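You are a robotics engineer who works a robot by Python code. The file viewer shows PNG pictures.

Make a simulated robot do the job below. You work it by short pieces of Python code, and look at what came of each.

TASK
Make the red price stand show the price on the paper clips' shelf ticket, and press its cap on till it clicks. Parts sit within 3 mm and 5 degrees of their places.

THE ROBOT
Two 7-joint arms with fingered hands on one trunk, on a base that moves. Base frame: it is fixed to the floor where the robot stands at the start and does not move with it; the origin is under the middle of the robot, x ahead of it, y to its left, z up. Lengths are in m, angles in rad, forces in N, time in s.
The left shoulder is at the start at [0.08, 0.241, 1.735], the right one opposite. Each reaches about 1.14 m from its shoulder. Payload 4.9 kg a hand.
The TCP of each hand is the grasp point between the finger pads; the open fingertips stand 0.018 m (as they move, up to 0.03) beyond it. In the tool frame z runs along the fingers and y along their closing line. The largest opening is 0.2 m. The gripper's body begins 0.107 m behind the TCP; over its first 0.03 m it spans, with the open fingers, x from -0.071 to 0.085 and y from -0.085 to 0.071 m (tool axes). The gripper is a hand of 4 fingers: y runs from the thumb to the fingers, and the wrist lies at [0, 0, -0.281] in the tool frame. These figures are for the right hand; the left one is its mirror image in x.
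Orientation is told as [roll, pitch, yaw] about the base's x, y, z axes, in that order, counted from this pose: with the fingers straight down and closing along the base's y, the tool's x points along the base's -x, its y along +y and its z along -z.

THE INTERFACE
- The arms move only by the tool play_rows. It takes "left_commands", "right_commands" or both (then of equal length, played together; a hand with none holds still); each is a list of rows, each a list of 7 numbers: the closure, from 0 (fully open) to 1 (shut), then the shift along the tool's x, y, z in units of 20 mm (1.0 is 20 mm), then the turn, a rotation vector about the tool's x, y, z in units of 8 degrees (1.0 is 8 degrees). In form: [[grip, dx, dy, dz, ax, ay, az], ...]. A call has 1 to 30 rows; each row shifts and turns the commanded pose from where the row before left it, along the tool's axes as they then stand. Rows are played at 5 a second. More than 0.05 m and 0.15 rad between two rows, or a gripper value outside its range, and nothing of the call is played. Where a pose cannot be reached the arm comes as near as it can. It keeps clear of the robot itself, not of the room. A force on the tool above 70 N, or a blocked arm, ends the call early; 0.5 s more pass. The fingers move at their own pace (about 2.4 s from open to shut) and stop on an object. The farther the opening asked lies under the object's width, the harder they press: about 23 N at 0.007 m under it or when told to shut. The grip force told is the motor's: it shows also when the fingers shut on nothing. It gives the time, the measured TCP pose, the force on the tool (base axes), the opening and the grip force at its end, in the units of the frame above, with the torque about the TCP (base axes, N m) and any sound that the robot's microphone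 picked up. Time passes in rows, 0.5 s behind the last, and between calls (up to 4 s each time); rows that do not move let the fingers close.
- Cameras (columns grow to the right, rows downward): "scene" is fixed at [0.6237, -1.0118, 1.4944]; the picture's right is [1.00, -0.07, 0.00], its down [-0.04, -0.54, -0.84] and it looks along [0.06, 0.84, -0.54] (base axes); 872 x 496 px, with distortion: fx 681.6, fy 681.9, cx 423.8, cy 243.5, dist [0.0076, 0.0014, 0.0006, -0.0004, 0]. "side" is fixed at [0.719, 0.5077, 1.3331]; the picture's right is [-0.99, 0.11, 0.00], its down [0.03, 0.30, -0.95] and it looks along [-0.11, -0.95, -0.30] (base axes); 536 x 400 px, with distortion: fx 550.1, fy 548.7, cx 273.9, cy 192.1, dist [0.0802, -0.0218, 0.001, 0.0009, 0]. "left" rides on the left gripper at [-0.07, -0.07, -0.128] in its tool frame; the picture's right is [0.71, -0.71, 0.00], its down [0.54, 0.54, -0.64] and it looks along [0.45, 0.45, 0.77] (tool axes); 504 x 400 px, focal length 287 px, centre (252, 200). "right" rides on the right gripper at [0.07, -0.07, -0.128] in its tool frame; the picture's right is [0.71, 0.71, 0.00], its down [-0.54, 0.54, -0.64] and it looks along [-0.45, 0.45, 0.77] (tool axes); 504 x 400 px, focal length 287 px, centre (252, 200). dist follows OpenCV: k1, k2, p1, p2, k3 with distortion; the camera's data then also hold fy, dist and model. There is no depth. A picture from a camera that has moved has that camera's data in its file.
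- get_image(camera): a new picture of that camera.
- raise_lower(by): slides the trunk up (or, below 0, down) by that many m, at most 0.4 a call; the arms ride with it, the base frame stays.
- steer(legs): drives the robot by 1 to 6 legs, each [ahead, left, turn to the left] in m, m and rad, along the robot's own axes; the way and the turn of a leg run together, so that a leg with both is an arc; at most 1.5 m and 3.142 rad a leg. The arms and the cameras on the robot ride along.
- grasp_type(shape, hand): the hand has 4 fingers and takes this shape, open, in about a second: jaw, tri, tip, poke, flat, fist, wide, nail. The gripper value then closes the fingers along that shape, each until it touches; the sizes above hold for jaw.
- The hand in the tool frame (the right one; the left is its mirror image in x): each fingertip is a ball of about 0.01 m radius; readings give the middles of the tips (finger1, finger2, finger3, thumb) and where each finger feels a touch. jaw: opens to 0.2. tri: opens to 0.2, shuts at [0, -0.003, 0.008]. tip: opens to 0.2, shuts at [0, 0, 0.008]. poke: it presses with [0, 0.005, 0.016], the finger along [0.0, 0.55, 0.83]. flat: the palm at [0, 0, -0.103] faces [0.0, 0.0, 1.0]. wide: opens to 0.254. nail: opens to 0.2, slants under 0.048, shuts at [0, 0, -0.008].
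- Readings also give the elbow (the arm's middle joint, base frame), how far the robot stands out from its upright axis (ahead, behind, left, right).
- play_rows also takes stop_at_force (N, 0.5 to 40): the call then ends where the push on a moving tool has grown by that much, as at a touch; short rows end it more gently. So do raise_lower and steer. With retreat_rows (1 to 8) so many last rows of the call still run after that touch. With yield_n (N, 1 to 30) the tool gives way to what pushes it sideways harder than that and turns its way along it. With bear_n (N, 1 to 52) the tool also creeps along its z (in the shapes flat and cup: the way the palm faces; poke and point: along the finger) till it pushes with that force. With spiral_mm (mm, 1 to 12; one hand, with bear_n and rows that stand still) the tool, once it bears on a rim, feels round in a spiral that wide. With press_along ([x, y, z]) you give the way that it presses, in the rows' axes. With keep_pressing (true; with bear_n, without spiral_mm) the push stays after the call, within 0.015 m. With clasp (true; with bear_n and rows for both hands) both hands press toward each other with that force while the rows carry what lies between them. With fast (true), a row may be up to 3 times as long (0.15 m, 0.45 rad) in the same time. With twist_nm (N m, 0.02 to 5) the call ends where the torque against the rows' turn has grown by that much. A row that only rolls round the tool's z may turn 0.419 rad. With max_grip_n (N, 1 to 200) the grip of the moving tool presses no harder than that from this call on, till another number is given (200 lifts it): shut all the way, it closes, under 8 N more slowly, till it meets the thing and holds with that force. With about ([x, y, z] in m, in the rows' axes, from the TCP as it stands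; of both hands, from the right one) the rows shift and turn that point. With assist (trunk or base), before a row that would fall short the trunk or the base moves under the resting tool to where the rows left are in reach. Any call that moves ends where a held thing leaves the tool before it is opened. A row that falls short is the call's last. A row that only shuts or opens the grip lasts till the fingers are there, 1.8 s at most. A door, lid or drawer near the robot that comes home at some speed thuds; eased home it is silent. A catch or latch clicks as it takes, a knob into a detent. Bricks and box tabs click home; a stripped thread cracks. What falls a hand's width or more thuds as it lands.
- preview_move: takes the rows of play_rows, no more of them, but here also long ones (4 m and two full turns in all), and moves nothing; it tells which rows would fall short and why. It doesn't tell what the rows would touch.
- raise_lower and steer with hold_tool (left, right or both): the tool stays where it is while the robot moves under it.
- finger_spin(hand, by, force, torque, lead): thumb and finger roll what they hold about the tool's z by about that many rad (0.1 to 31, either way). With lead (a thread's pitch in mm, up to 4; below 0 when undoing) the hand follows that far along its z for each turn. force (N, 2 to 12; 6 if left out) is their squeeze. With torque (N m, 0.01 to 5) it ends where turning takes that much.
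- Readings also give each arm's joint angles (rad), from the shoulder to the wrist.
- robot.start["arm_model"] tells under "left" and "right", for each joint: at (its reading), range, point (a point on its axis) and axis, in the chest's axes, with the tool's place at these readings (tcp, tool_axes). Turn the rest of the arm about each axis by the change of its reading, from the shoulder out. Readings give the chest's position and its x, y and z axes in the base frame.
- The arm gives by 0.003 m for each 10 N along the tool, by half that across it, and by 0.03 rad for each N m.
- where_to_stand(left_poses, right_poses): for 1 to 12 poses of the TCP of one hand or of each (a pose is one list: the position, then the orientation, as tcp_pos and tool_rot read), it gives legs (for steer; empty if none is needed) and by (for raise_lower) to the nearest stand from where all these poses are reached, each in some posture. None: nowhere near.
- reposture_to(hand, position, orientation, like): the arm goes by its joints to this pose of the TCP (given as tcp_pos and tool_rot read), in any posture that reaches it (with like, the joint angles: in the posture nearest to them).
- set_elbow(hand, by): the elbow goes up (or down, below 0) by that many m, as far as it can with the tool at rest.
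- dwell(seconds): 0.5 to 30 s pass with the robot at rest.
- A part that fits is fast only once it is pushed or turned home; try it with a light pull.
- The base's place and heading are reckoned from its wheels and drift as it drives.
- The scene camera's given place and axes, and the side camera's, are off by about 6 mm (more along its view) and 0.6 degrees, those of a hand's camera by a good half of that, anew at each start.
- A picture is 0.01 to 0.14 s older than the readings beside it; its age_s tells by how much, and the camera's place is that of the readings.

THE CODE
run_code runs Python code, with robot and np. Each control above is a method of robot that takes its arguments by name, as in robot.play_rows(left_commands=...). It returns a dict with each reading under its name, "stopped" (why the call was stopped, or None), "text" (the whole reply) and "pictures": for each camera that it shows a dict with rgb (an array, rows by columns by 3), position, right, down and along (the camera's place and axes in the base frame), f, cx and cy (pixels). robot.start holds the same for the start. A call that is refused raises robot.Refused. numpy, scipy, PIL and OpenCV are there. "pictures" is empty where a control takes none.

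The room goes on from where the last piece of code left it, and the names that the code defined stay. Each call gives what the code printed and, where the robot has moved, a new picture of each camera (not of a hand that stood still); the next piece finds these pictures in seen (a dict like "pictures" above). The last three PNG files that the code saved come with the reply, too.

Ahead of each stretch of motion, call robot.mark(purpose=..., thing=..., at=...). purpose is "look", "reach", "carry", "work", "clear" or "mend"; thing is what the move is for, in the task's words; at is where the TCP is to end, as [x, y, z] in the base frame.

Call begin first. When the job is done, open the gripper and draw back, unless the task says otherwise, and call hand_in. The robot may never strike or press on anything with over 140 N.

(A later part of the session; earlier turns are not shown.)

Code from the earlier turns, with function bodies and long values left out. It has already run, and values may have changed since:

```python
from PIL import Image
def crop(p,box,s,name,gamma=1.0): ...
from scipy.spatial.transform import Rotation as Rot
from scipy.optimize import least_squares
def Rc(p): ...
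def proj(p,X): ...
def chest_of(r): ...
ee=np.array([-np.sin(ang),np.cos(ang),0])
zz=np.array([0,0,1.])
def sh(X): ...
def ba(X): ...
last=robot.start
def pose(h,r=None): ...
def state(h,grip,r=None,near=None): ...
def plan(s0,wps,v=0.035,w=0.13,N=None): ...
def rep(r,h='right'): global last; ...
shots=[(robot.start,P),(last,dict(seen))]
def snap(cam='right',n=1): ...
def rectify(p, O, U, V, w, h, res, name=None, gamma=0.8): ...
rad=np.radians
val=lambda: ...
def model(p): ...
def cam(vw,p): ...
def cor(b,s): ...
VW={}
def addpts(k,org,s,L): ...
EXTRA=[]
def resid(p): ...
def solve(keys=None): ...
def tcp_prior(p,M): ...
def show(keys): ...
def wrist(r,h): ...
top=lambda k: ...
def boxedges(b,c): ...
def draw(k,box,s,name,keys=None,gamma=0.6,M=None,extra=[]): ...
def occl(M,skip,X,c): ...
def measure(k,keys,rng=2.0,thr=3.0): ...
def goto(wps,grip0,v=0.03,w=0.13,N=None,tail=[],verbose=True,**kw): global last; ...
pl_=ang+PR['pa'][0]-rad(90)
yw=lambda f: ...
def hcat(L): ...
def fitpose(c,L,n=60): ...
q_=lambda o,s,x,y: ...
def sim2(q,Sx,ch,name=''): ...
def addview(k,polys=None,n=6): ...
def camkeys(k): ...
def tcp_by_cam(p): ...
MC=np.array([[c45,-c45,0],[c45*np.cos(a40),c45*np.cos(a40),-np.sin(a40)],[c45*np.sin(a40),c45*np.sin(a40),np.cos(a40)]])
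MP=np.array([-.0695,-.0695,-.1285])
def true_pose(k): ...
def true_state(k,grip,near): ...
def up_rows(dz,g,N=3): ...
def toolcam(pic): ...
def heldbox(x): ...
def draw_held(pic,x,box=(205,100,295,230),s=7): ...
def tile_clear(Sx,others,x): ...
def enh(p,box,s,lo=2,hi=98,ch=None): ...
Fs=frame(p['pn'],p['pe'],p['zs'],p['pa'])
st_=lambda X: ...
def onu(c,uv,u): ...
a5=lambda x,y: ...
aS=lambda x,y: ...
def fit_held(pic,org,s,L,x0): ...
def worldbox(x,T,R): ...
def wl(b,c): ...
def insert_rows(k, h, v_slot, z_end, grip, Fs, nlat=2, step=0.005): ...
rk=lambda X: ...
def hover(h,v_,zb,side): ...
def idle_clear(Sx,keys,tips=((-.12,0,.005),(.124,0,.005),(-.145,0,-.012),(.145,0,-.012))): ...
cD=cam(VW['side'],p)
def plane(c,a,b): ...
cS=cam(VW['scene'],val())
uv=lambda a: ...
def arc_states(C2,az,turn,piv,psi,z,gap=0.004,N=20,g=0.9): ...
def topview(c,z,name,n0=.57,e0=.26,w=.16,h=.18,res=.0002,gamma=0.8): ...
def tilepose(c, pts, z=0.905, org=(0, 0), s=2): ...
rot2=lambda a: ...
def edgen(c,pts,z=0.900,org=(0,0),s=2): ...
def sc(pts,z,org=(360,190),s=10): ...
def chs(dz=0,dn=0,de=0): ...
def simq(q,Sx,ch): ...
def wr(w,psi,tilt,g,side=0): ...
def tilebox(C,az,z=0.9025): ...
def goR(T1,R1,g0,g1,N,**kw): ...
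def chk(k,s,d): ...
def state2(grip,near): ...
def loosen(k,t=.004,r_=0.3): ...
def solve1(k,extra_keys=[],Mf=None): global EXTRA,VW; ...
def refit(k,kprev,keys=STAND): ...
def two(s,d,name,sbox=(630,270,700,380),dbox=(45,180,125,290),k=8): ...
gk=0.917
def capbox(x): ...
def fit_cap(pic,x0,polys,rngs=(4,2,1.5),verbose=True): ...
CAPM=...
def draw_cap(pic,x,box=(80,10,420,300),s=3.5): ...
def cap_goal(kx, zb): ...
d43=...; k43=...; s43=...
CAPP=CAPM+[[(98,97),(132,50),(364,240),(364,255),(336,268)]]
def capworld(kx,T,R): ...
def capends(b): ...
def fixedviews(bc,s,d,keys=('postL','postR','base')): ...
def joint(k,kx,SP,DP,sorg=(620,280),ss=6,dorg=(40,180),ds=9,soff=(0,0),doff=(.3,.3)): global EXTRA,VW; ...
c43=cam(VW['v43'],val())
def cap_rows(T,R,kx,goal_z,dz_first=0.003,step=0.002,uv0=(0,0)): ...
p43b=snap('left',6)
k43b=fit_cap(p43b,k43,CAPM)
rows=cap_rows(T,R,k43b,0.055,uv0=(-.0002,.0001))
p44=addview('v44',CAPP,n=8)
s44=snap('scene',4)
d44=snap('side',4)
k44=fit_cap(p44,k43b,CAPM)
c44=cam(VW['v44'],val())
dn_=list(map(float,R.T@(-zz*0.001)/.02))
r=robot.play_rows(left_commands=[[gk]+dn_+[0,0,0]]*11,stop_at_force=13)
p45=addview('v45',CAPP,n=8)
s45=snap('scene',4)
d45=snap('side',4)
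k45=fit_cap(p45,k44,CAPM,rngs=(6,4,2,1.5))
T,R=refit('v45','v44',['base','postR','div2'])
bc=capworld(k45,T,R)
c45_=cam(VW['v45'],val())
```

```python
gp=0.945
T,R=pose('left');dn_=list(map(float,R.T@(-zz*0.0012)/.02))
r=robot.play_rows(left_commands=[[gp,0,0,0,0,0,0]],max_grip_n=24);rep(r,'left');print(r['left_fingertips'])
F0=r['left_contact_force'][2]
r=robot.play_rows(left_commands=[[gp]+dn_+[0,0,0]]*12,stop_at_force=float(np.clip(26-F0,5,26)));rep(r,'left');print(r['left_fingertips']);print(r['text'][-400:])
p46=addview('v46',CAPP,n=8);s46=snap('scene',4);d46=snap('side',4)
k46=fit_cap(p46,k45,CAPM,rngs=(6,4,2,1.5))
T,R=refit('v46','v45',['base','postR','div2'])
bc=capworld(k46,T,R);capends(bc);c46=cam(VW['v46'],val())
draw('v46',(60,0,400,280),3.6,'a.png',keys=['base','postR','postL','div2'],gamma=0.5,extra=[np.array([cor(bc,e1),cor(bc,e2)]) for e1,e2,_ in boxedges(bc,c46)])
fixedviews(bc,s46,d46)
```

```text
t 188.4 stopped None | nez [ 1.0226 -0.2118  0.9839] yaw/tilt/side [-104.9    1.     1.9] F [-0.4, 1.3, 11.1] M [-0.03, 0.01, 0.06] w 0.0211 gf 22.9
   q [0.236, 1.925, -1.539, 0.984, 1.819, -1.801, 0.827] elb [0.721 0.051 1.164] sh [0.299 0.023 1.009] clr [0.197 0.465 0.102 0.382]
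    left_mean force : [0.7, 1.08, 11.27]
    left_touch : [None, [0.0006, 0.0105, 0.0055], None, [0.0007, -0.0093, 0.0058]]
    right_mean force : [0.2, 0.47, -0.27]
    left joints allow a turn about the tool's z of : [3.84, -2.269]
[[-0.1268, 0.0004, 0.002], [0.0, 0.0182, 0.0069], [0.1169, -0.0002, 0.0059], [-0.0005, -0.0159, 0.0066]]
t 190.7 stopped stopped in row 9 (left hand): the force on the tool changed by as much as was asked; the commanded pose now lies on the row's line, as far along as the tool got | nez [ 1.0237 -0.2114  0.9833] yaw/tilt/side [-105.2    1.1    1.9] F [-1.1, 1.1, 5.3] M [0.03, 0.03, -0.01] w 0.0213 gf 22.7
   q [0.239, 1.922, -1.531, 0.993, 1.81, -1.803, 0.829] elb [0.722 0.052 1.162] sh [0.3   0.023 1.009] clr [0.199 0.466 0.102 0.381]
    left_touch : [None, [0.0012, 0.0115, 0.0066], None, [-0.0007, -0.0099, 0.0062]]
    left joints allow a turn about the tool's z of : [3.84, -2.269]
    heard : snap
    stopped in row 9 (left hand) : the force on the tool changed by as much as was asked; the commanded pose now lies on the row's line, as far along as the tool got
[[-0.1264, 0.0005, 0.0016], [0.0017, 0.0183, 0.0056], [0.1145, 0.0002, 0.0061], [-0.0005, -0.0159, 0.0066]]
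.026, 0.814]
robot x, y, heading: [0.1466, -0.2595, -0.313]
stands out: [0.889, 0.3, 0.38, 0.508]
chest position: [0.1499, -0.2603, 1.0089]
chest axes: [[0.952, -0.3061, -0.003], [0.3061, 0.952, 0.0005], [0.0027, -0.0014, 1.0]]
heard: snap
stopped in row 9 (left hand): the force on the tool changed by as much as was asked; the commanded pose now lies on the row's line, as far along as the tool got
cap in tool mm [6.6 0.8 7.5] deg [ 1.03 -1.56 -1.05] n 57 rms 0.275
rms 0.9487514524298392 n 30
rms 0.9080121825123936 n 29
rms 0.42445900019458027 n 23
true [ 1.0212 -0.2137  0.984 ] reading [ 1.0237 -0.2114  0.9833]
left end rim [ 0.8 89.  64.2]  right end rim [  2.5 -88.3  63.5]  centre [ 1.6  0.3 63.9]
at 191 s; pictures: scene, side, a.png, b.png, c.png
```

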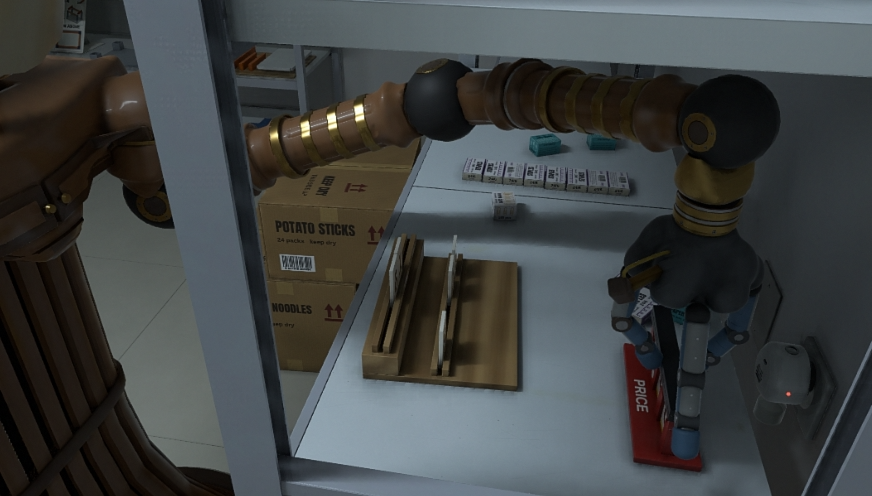

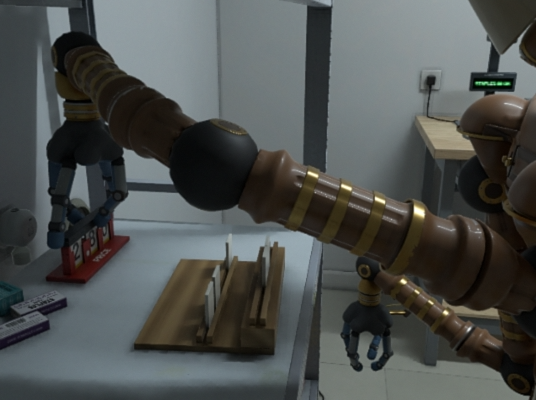

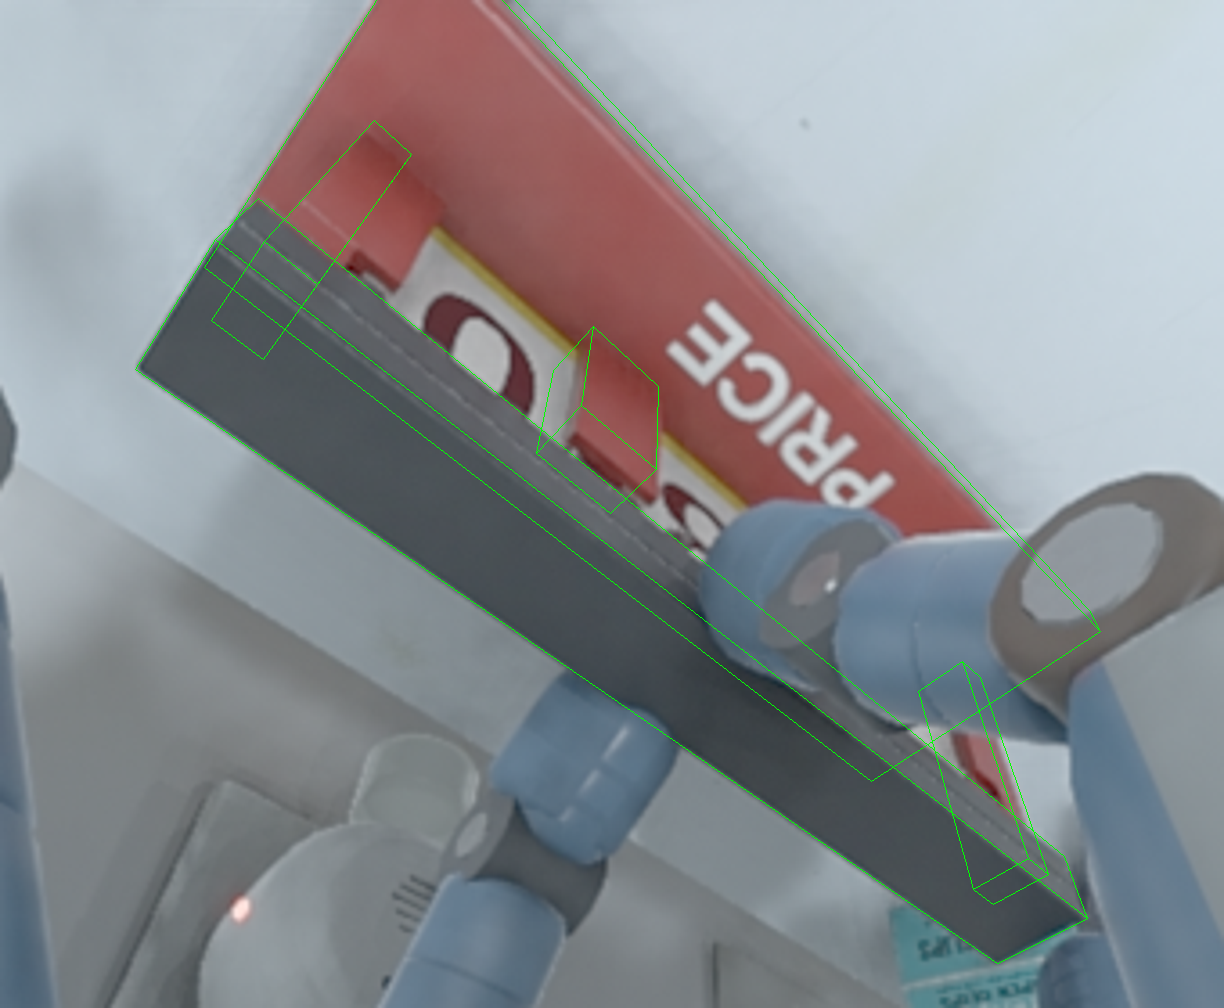

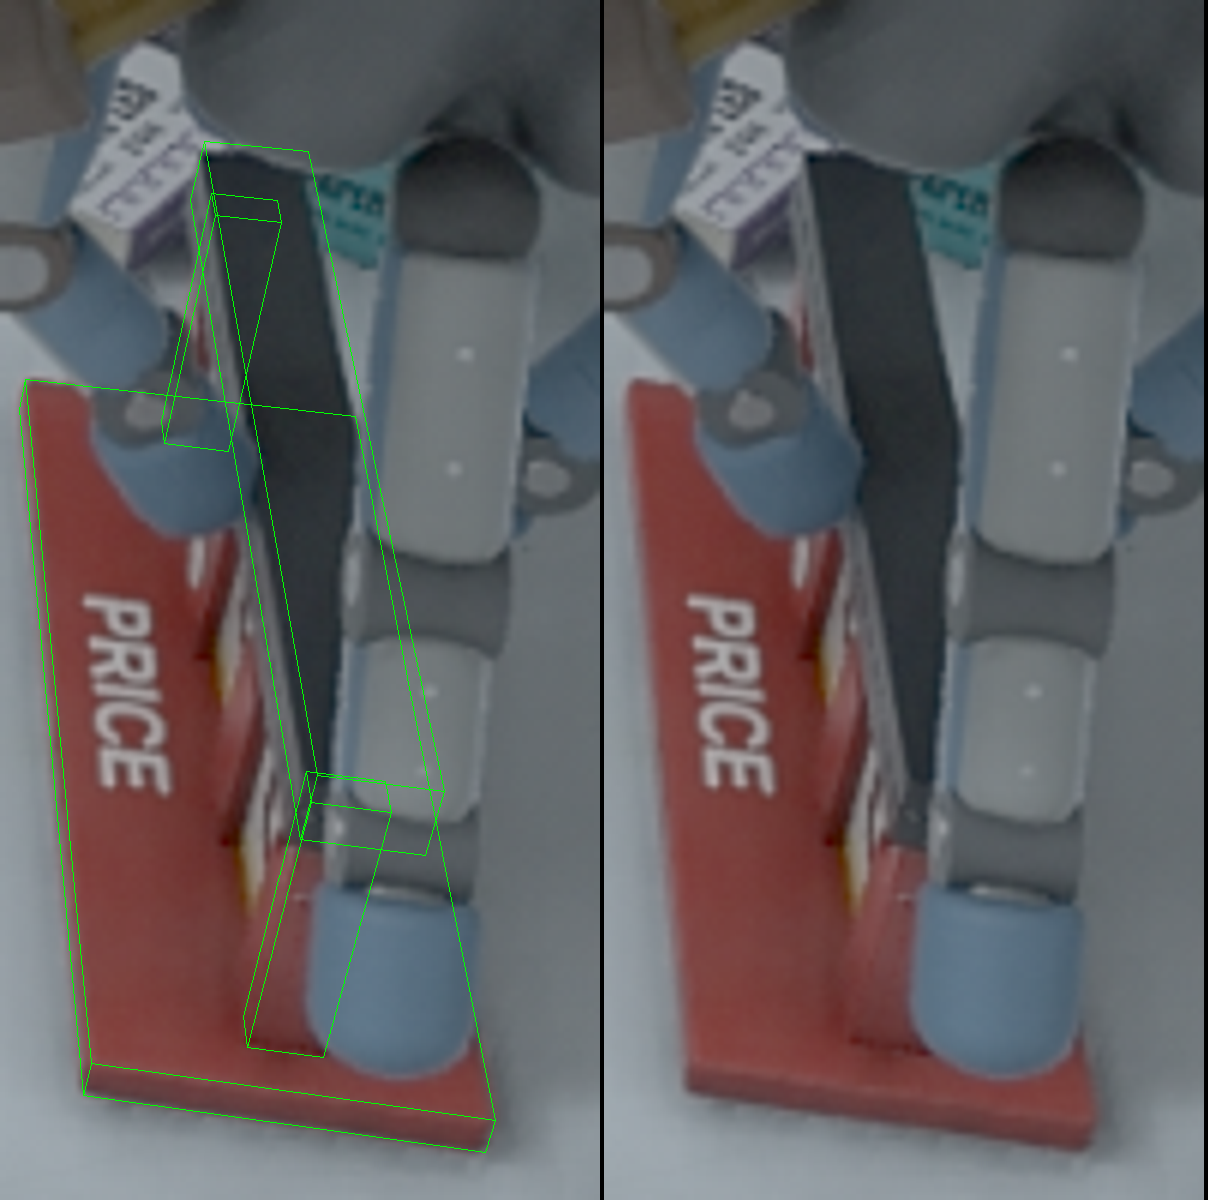

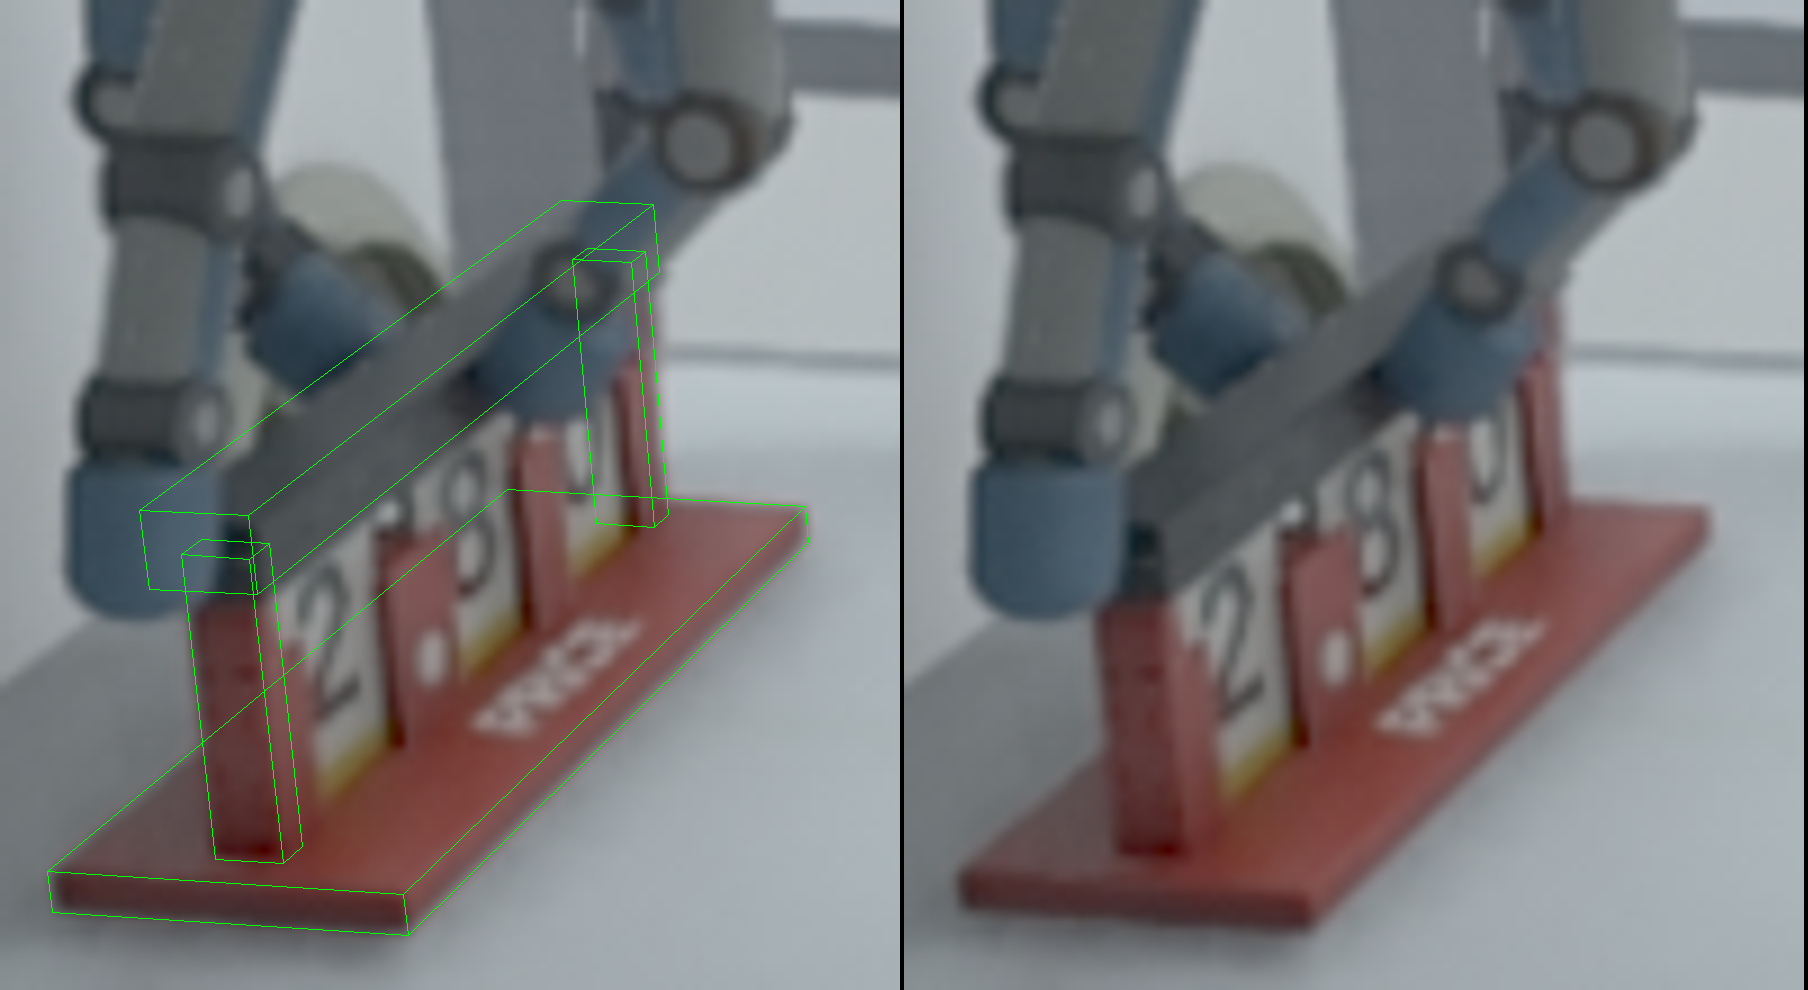

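```python
T,R=pose('left');up_=list(map(float,R.T@(zz*0.001)/.02))
r=robot.play_rows(left_commands=[[gp]+up_+[0,0,0]]*5+[[gp,0,0,0,0,0,0]]*4);rep(r,'left')
p47=addview('v47',CAPP,n=8);s47=snap('scene',4);d47=snap('side',4)
def strip(ps,box,k,name,gamma=.5):
    hcat([Image.fromarray((255*(p['rgb']/255.)**gamma).astype(np.uint8)).crop(box).resize(((box[2]-box[0])*k,(box[3]-box[1])*k),Image.BICUBIC) for p in ps]).save(name)
strip([d45,d46,d47],(45,200,135,290),6,'a.png');strip([s45,s46,s47],(620,290,720,480),5,'b.png');strip([p45,p46,p47],(90,0,290,170),3,'c.png')
```

```text
t 192.5 stopped None | nez [ 1.0253 -0.2118  0.9846] yaw/tilt/side [-105.     0.8    2. ] F [-1.2, 3.0, -5.5] M [0.0, 0.05, -0.05] w 0.0211 gf 23.1
   q [0.236, 1.923, -1.529, 0.984, 1.81, -1.81, 0.827] elb [0.723 0.05  1.164] sh [0.3   0.023 1.008] clr [0.2   0.465 0.102 0.382]
    left_mean force : [-1.14, 2.24, -4.67]
    left_touch : [None, [0.0013, 0.0111, 0.0052], None, [0.0005, -0.0102, 0.0073]]
    right_mean force : [-0.13, -0.14, 0.27]
    left joints allow a turn about the tool's z of : [3.84, -2.269]
at 193 s; pictures: scene, side, a.png, b.png, c.png
```

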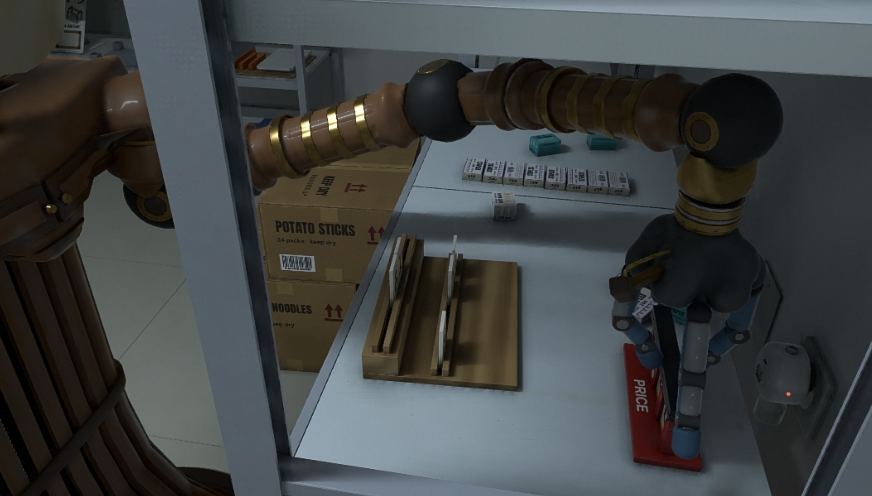

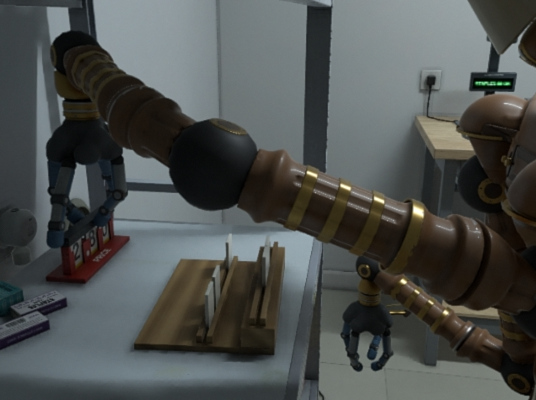

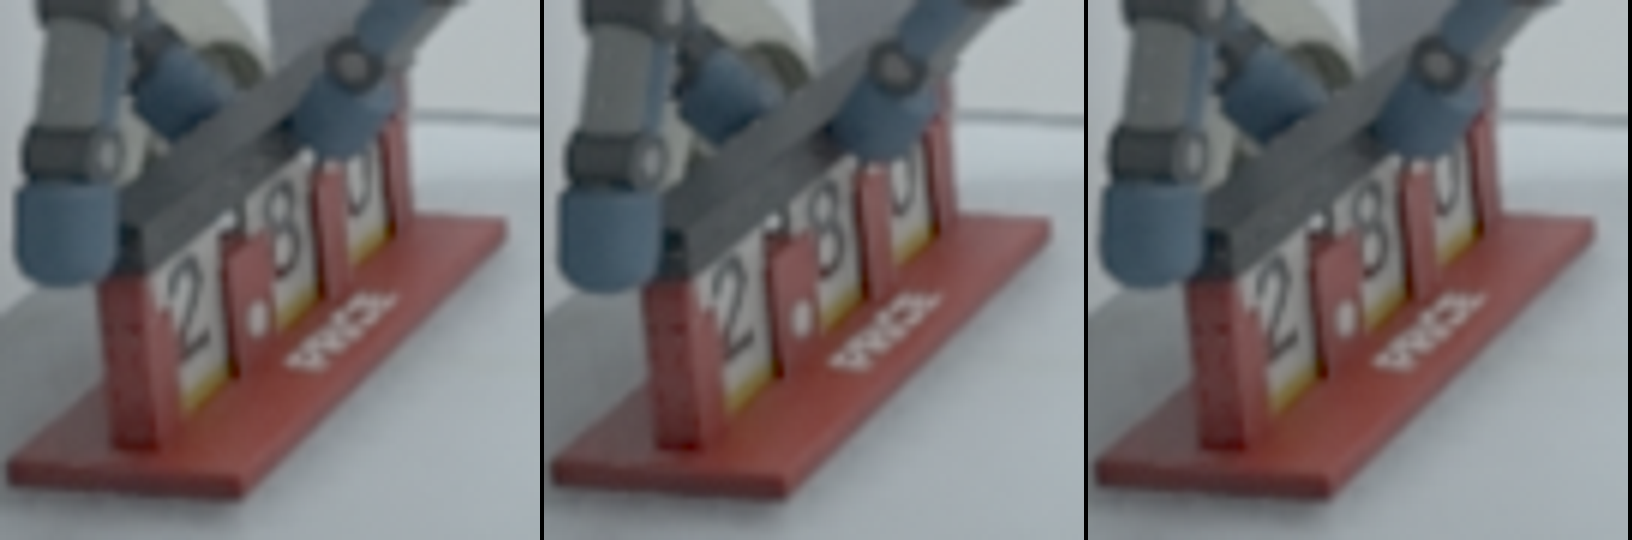

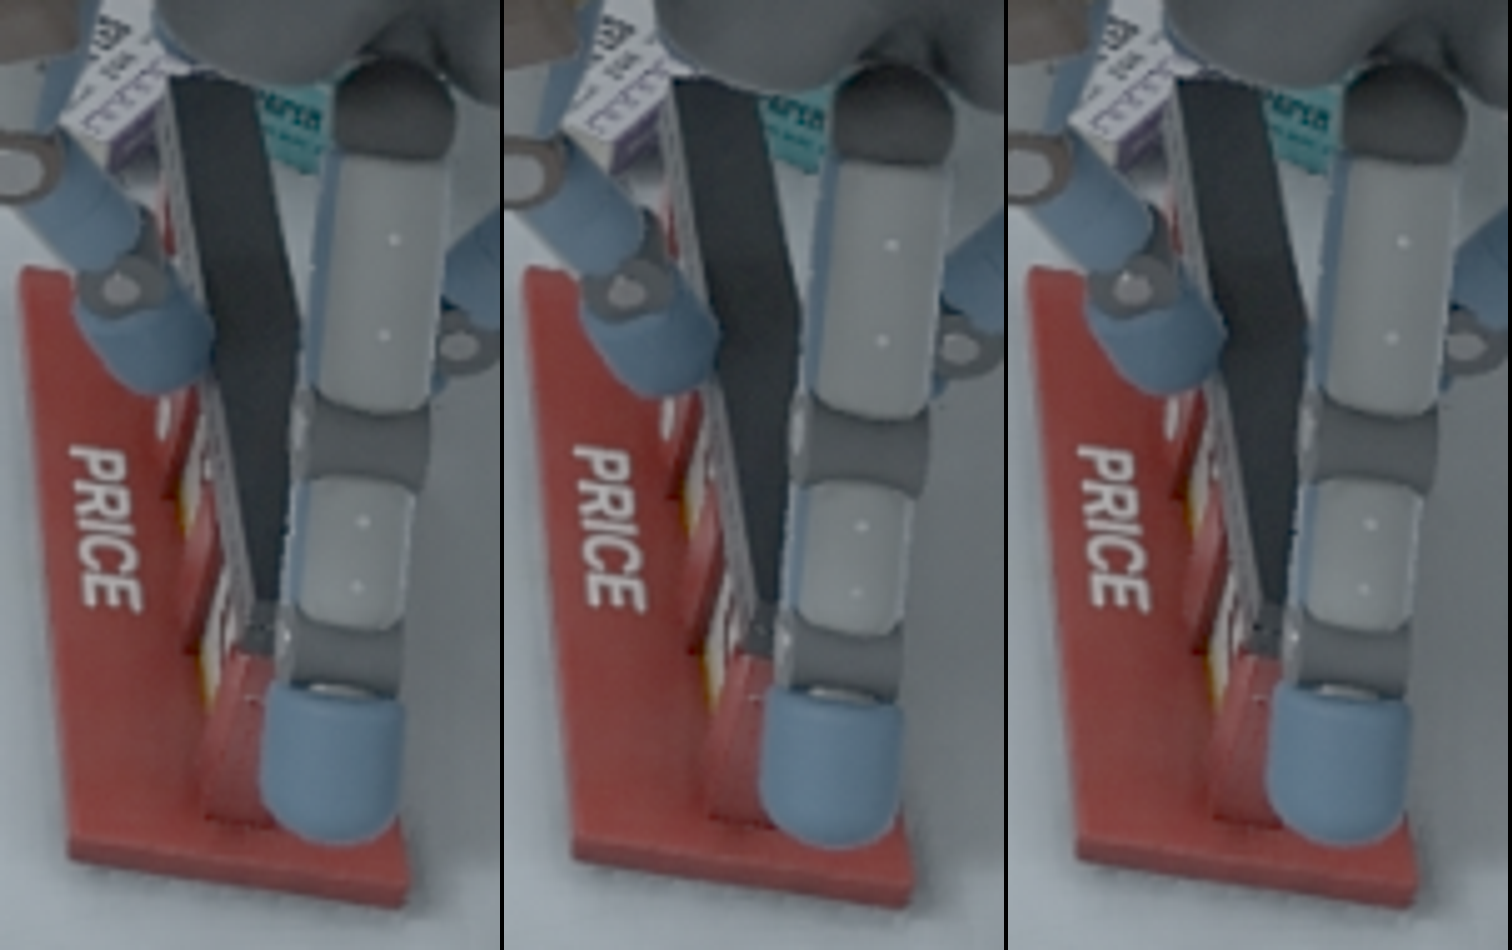

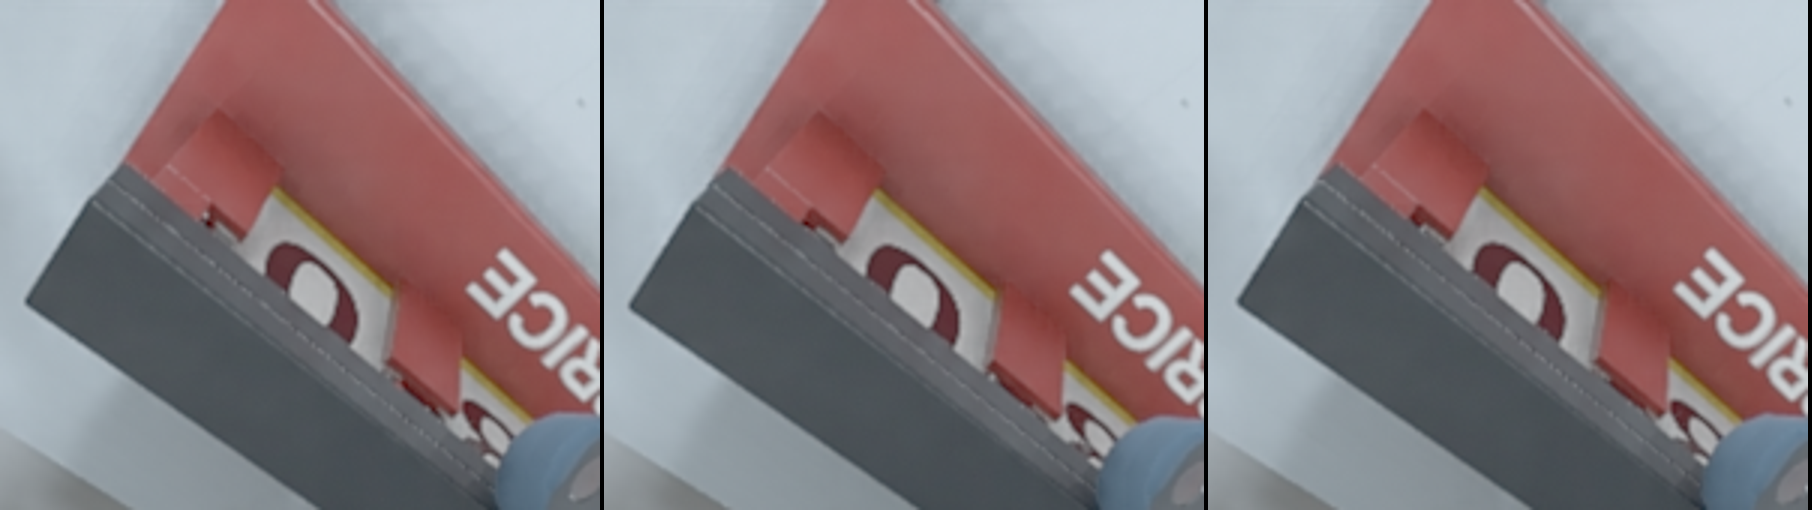

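```python
robot.mark(purpose='clear',thing="price stand's cap",at=[float(x) for x in ba([0.85,-0.2,1.02])])
T,R=pose('left');rel=list(map(float,R.T@ba([-0.0008,0.0005,-0.0022])/.02))
r=robot.play_rows(left_commands=[[gp]+rel+[0,0,0],[.8,0,0,0,0,0,0]]);rep(r,'left');print(r['left_fingertips'])
if r['left_grip_width']>0.032:
    s0=state('left',.8,near=pl_)
    wps=[np.r_[s0[0]-.001,s0[1],1.014,s0[3],0,0,.8],np.r_[0.985,-0.21,1.022,s0[3],0,0,.75],np.r_[0.85,-0.2,1.022,s0[3],rad(5),0,.45]]
    rows,Sx=plan(s0,wps,v=.02);print(len(rows),Sx[:5,:3].round(3),simq(np.array(last['left_joint angles']),Sx,chest_of(last))[4])
    pvw=robot.preview_move(left_commands=rows);print(pvw['text'].split('\n')[0])
    if 'every row' in pvw['text']:
        r=robot.play_rows(left_commands=rows);rep(r,'left')
p48=snap('left',8);s48=snap('scene',6);d48=snap('side',6)
crop(p48,(0,0,504,400),2.4,'a.png',0.6)
two(s48,d48,'b.png',sbox=(610,290,720,480),dbox=(35,190,145,300),k=6)
```

```text
t 194.2 stopped None | nez [ 1.0242 -0.2121  0.9842] yaw/tilt/side [-105.     0.9    2. ] F [-0.3, -0.1, 0.4] M [-0.01, -0.03, 0.0] w 0.0404 gf 0.1
   q [0.237, 1.922, -1.527, 0.988, 1.806, -1.808, 0.829] elb [0.722 0.056 1.163] sh [0.3   0.023 1.008] clr [0.2   0.466 0.102 0.381]
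    left joints allow a turn about the tool's z of : [3.84, -2.269]
[[-0.1395, 0.0006, -0.0082], [0.0008, 0.0286, 0.008], [0.1447, -0.0006, -0.0121], [-0.0004, -0.0292, 0.0081]]
13 [[ 1.024 -0.212  0.984]
 [ 1.024 -0.212  0.99 ]
 [ 1.024 -0.212  1.007]
 [ 1.02  -0.212  1.016]
 [ 1.001 -0.211  1.021]] [0.142 0.457 0.065 0.269]
every row is in reach
t 197.3 stopped None | nez [ 0.8473 -0.1984  1.0213] yaw/tilt/side [-104.8    4.8    0.1] F [0.1, -0.3, -0.4] M [-0.01, 0.01, -0.06] w 0.1084 gf 0.1
   q [0.56, 2.012, -1.314, 1.681, 1.963, -1.728, 1.26] elb [0.673 0.178 1.209] sh [0.3   0.023 1.008] clr [0.14  0.53  0.066 0.269]
    left joints allow a turn about the tool's z of : [4.189, -1.745]
at 197 s; pictures: scene, left, side, a.png, b.png
```

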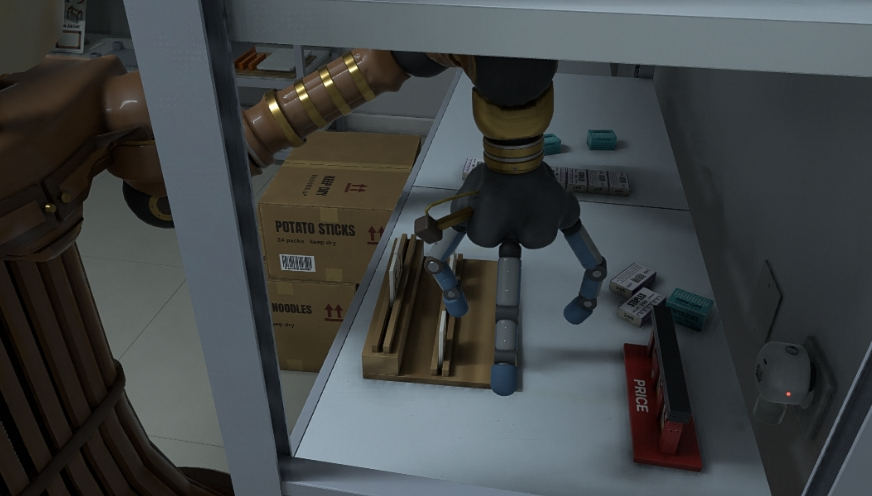

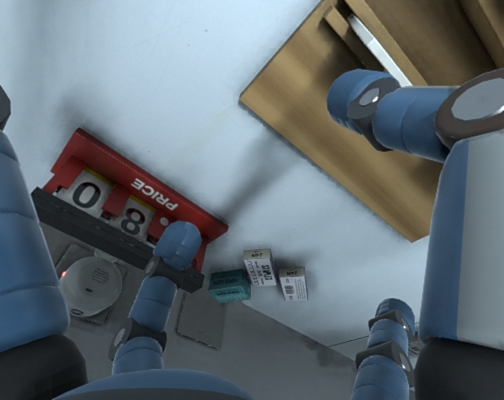

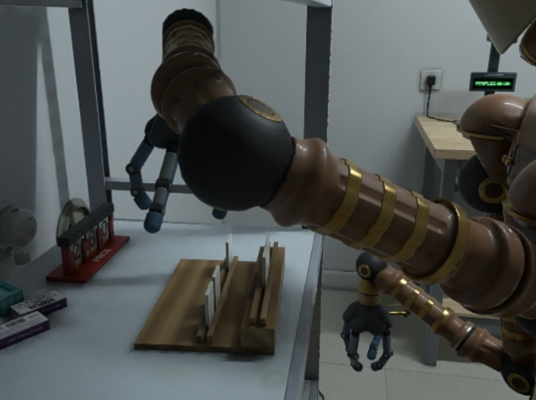

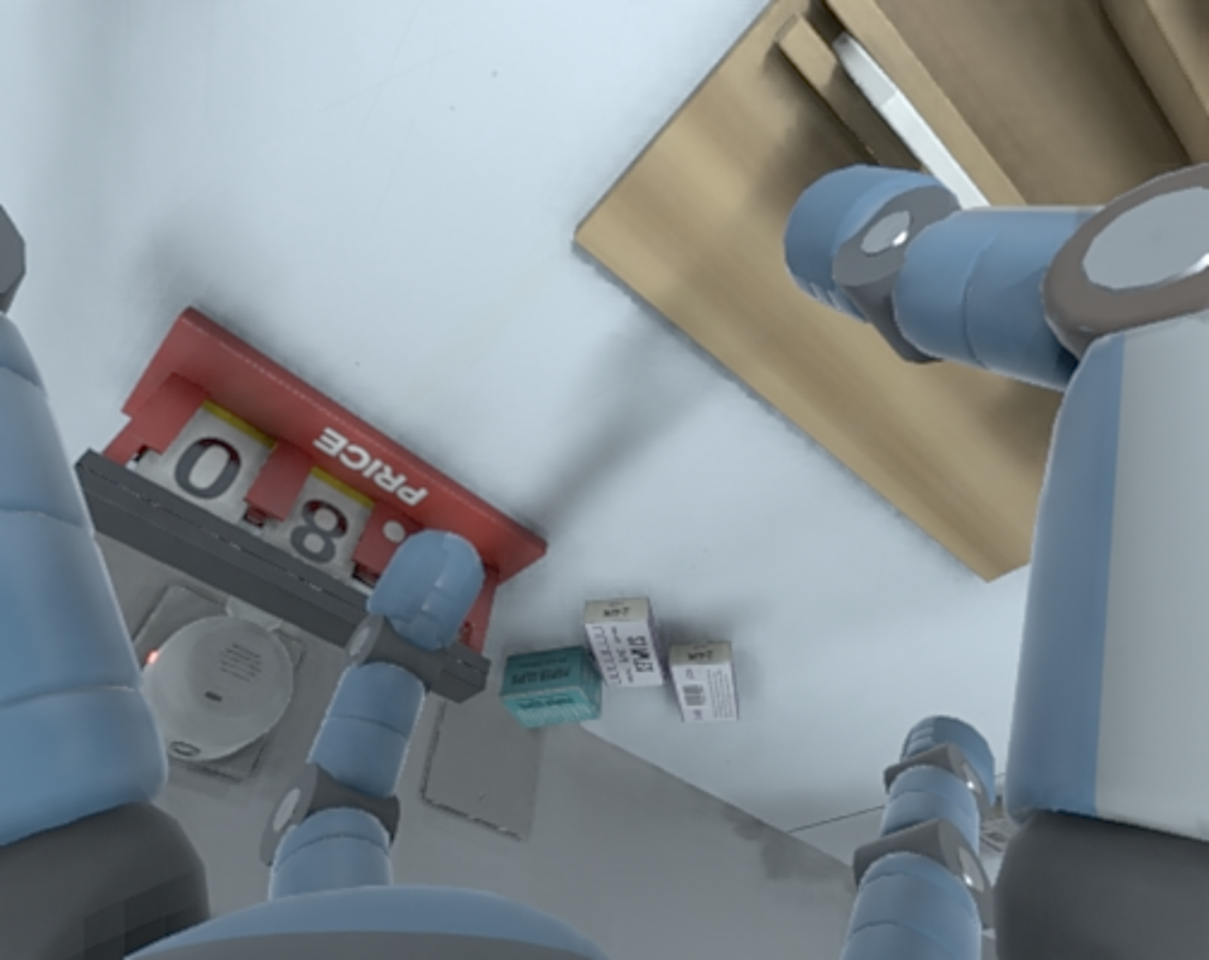

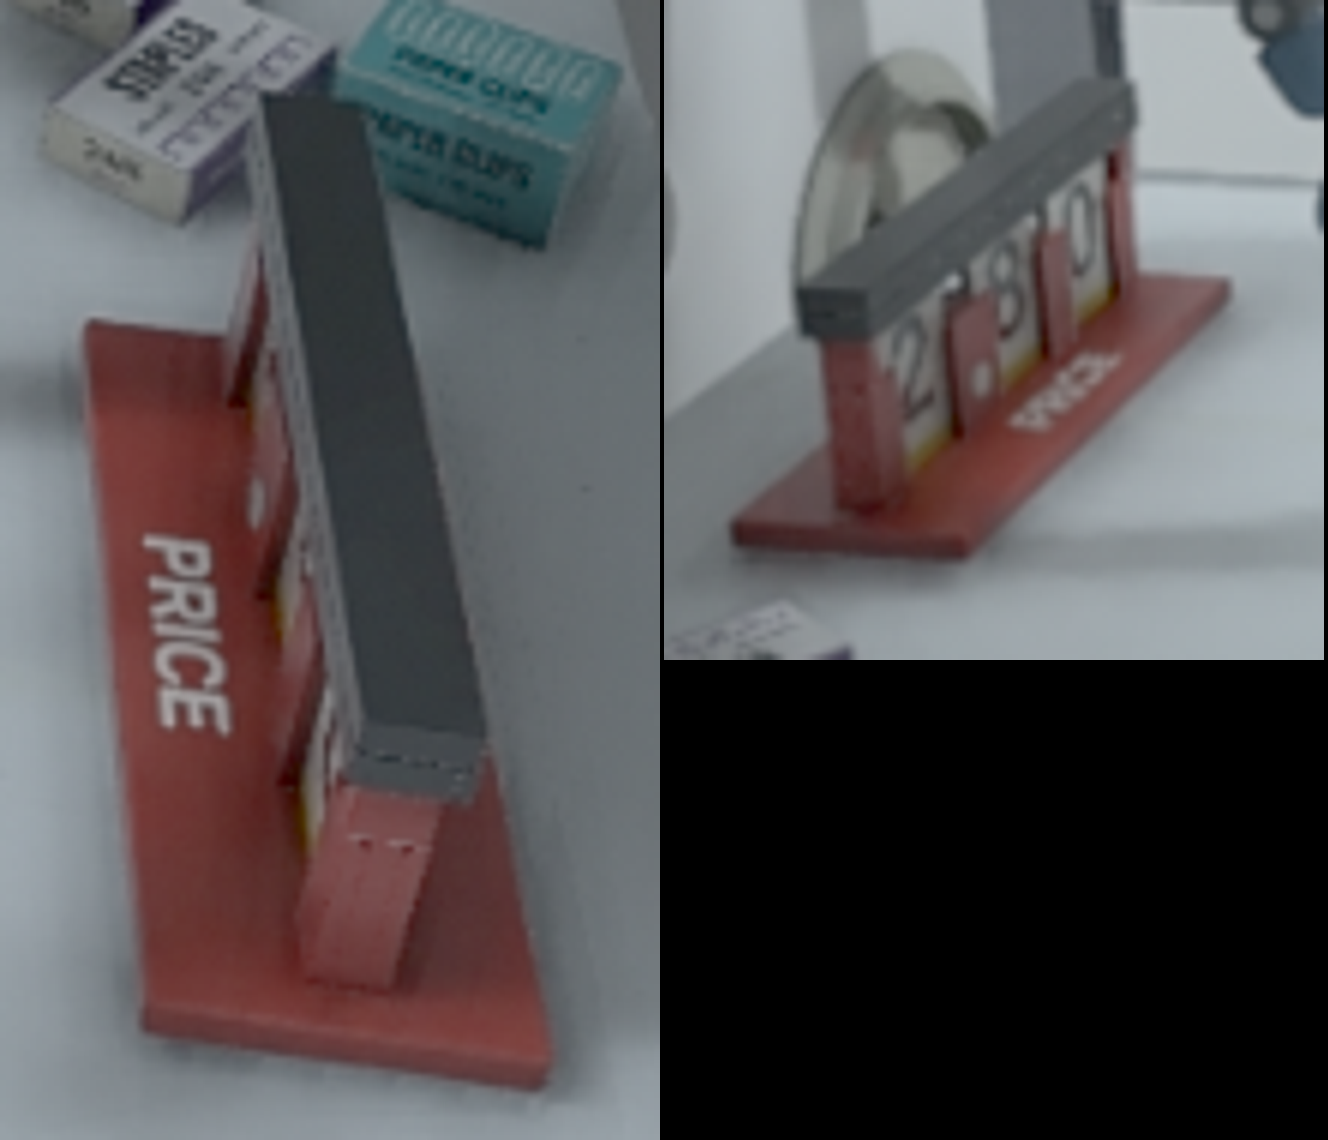

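```python
SP=[((1,-1,-1),262,95),((1,1,-1),362,104),((-1,-1,-1),361,724),((-1,1,-1),487,738),((-1,-1,1),343,786),((-1,1,1),470,801)]
DP=[((1,1,-1),797-664,287),((1,-1,-1),866-664,291),((1,-1,1),871-664,341),((1,1,1),804-664,337),((-1,-1,-1),1131-664,82),((-1,-1,1),1136-664,130)]
Rk=Fs[1]@np.array([[0,1,0],[1,0,0],[0,0,-1.]])
def bk(x): return Fs[0]+Fs[1]@x[:3],Rot.from_rotvec(Fs[1]@x[3:]).as_matrix()@Rk,np.array([.0887,.01025,.0077])
def f(x):
    b=bk(x);return np.r_[(proj(cS,np.array([cor(b,g) for g,_,_ in SP]))-np.array([q_((610,290),6,a,c) for _,a,c in SP])).ravel(),(proj(cD,np.array([cor(b,g) for g,_,_ in DP]))+.3-np.array([q_((35,190),6,a,c) for _,a,c in DP])).ravel()]
so=least_squares(f,[0,0,.07,0,0,0]);print('cap centre in stand mm',(so.x[:3]*1e3).round(1),'deg',np.degrees(so.x[3:]).round(2),'rms',np.sqrt((so.fun**2).mean()).round(2));capends(bk(so.x))
s_0=robot.start['pictures']['scene']['rgb']
Image.fromarray(np.vstack([(255*(np.asarray(im)[120:490,330:790]/255.)**.6).astype(np.uint8) for im in (s_0,s48['rgb'])])).resize((828,1332),Image.BICUBIC).save('a.png')
cands=[(n_,v_) for n_,v_ in list(globals().items()) if isinstance(v_,dict) and 'rgb' in v_ and n_ in ('pt','pt2','p1','p2','pr')]
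print([(n_,sh(v_['position']).round(2)) for n_,v_ in cands], type(shots), list(shots.keys()) if isinstance(shots,dict) else len(shots))
ims_=[]
for n_,v_ in cands:
    if n_ in('pt','pt2'): ims_.append(rectify(v_,ba([.612,.75,.915]),-ee,-zz,1.2,.075,.0007))
if ims_: Image.fromarray(np.vstack(ims_)).save('b.png')
```

```text
cap centre in stand mm [ 0.2 -0.4 69.9] deg [0.03 0.07 0.08] rms 0.55
left end rim [ 0.1 88.3 62.2]  right end rim [  0.3 -89.1  62.1]  centre [ 0.2 -0.4 62.2]
[('pt', array([ 0.4 , -0.19,  1.05])), ('pt2', array([0.34, 0.45, 1.11])), ('pr', array([ 0.32, -0.39,  1.11])), ('p1', array([0.32, 0.35, 1.29])), ('p2', array([0.74, 0.08, 1.15]))] <class 'list'> 6
at 197 s; pictures: a.png, b.png
```

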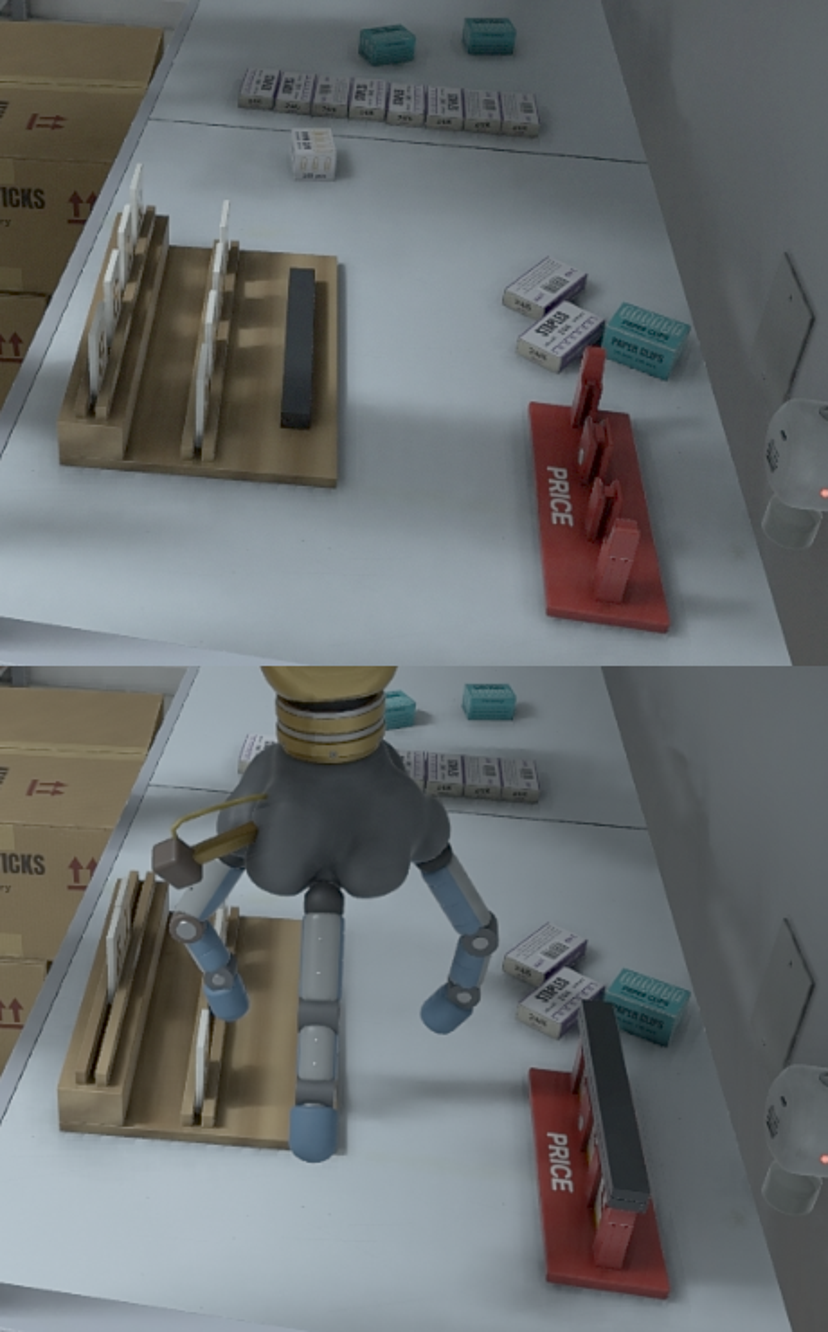

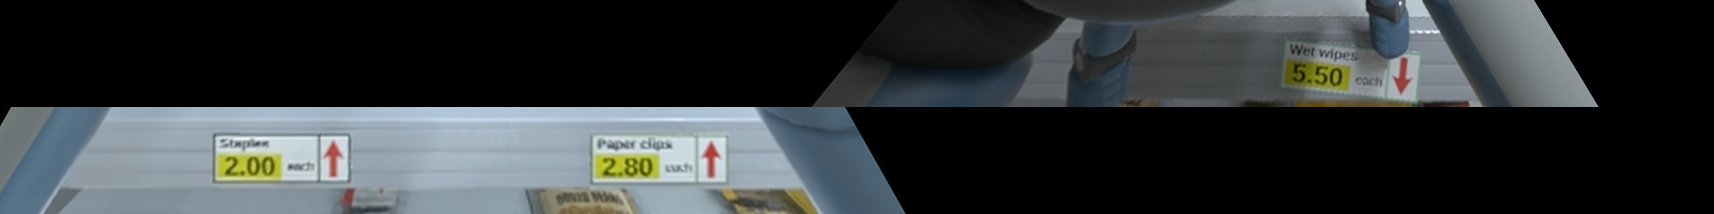

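Request:
hand_in()

```text
Handed in.
```

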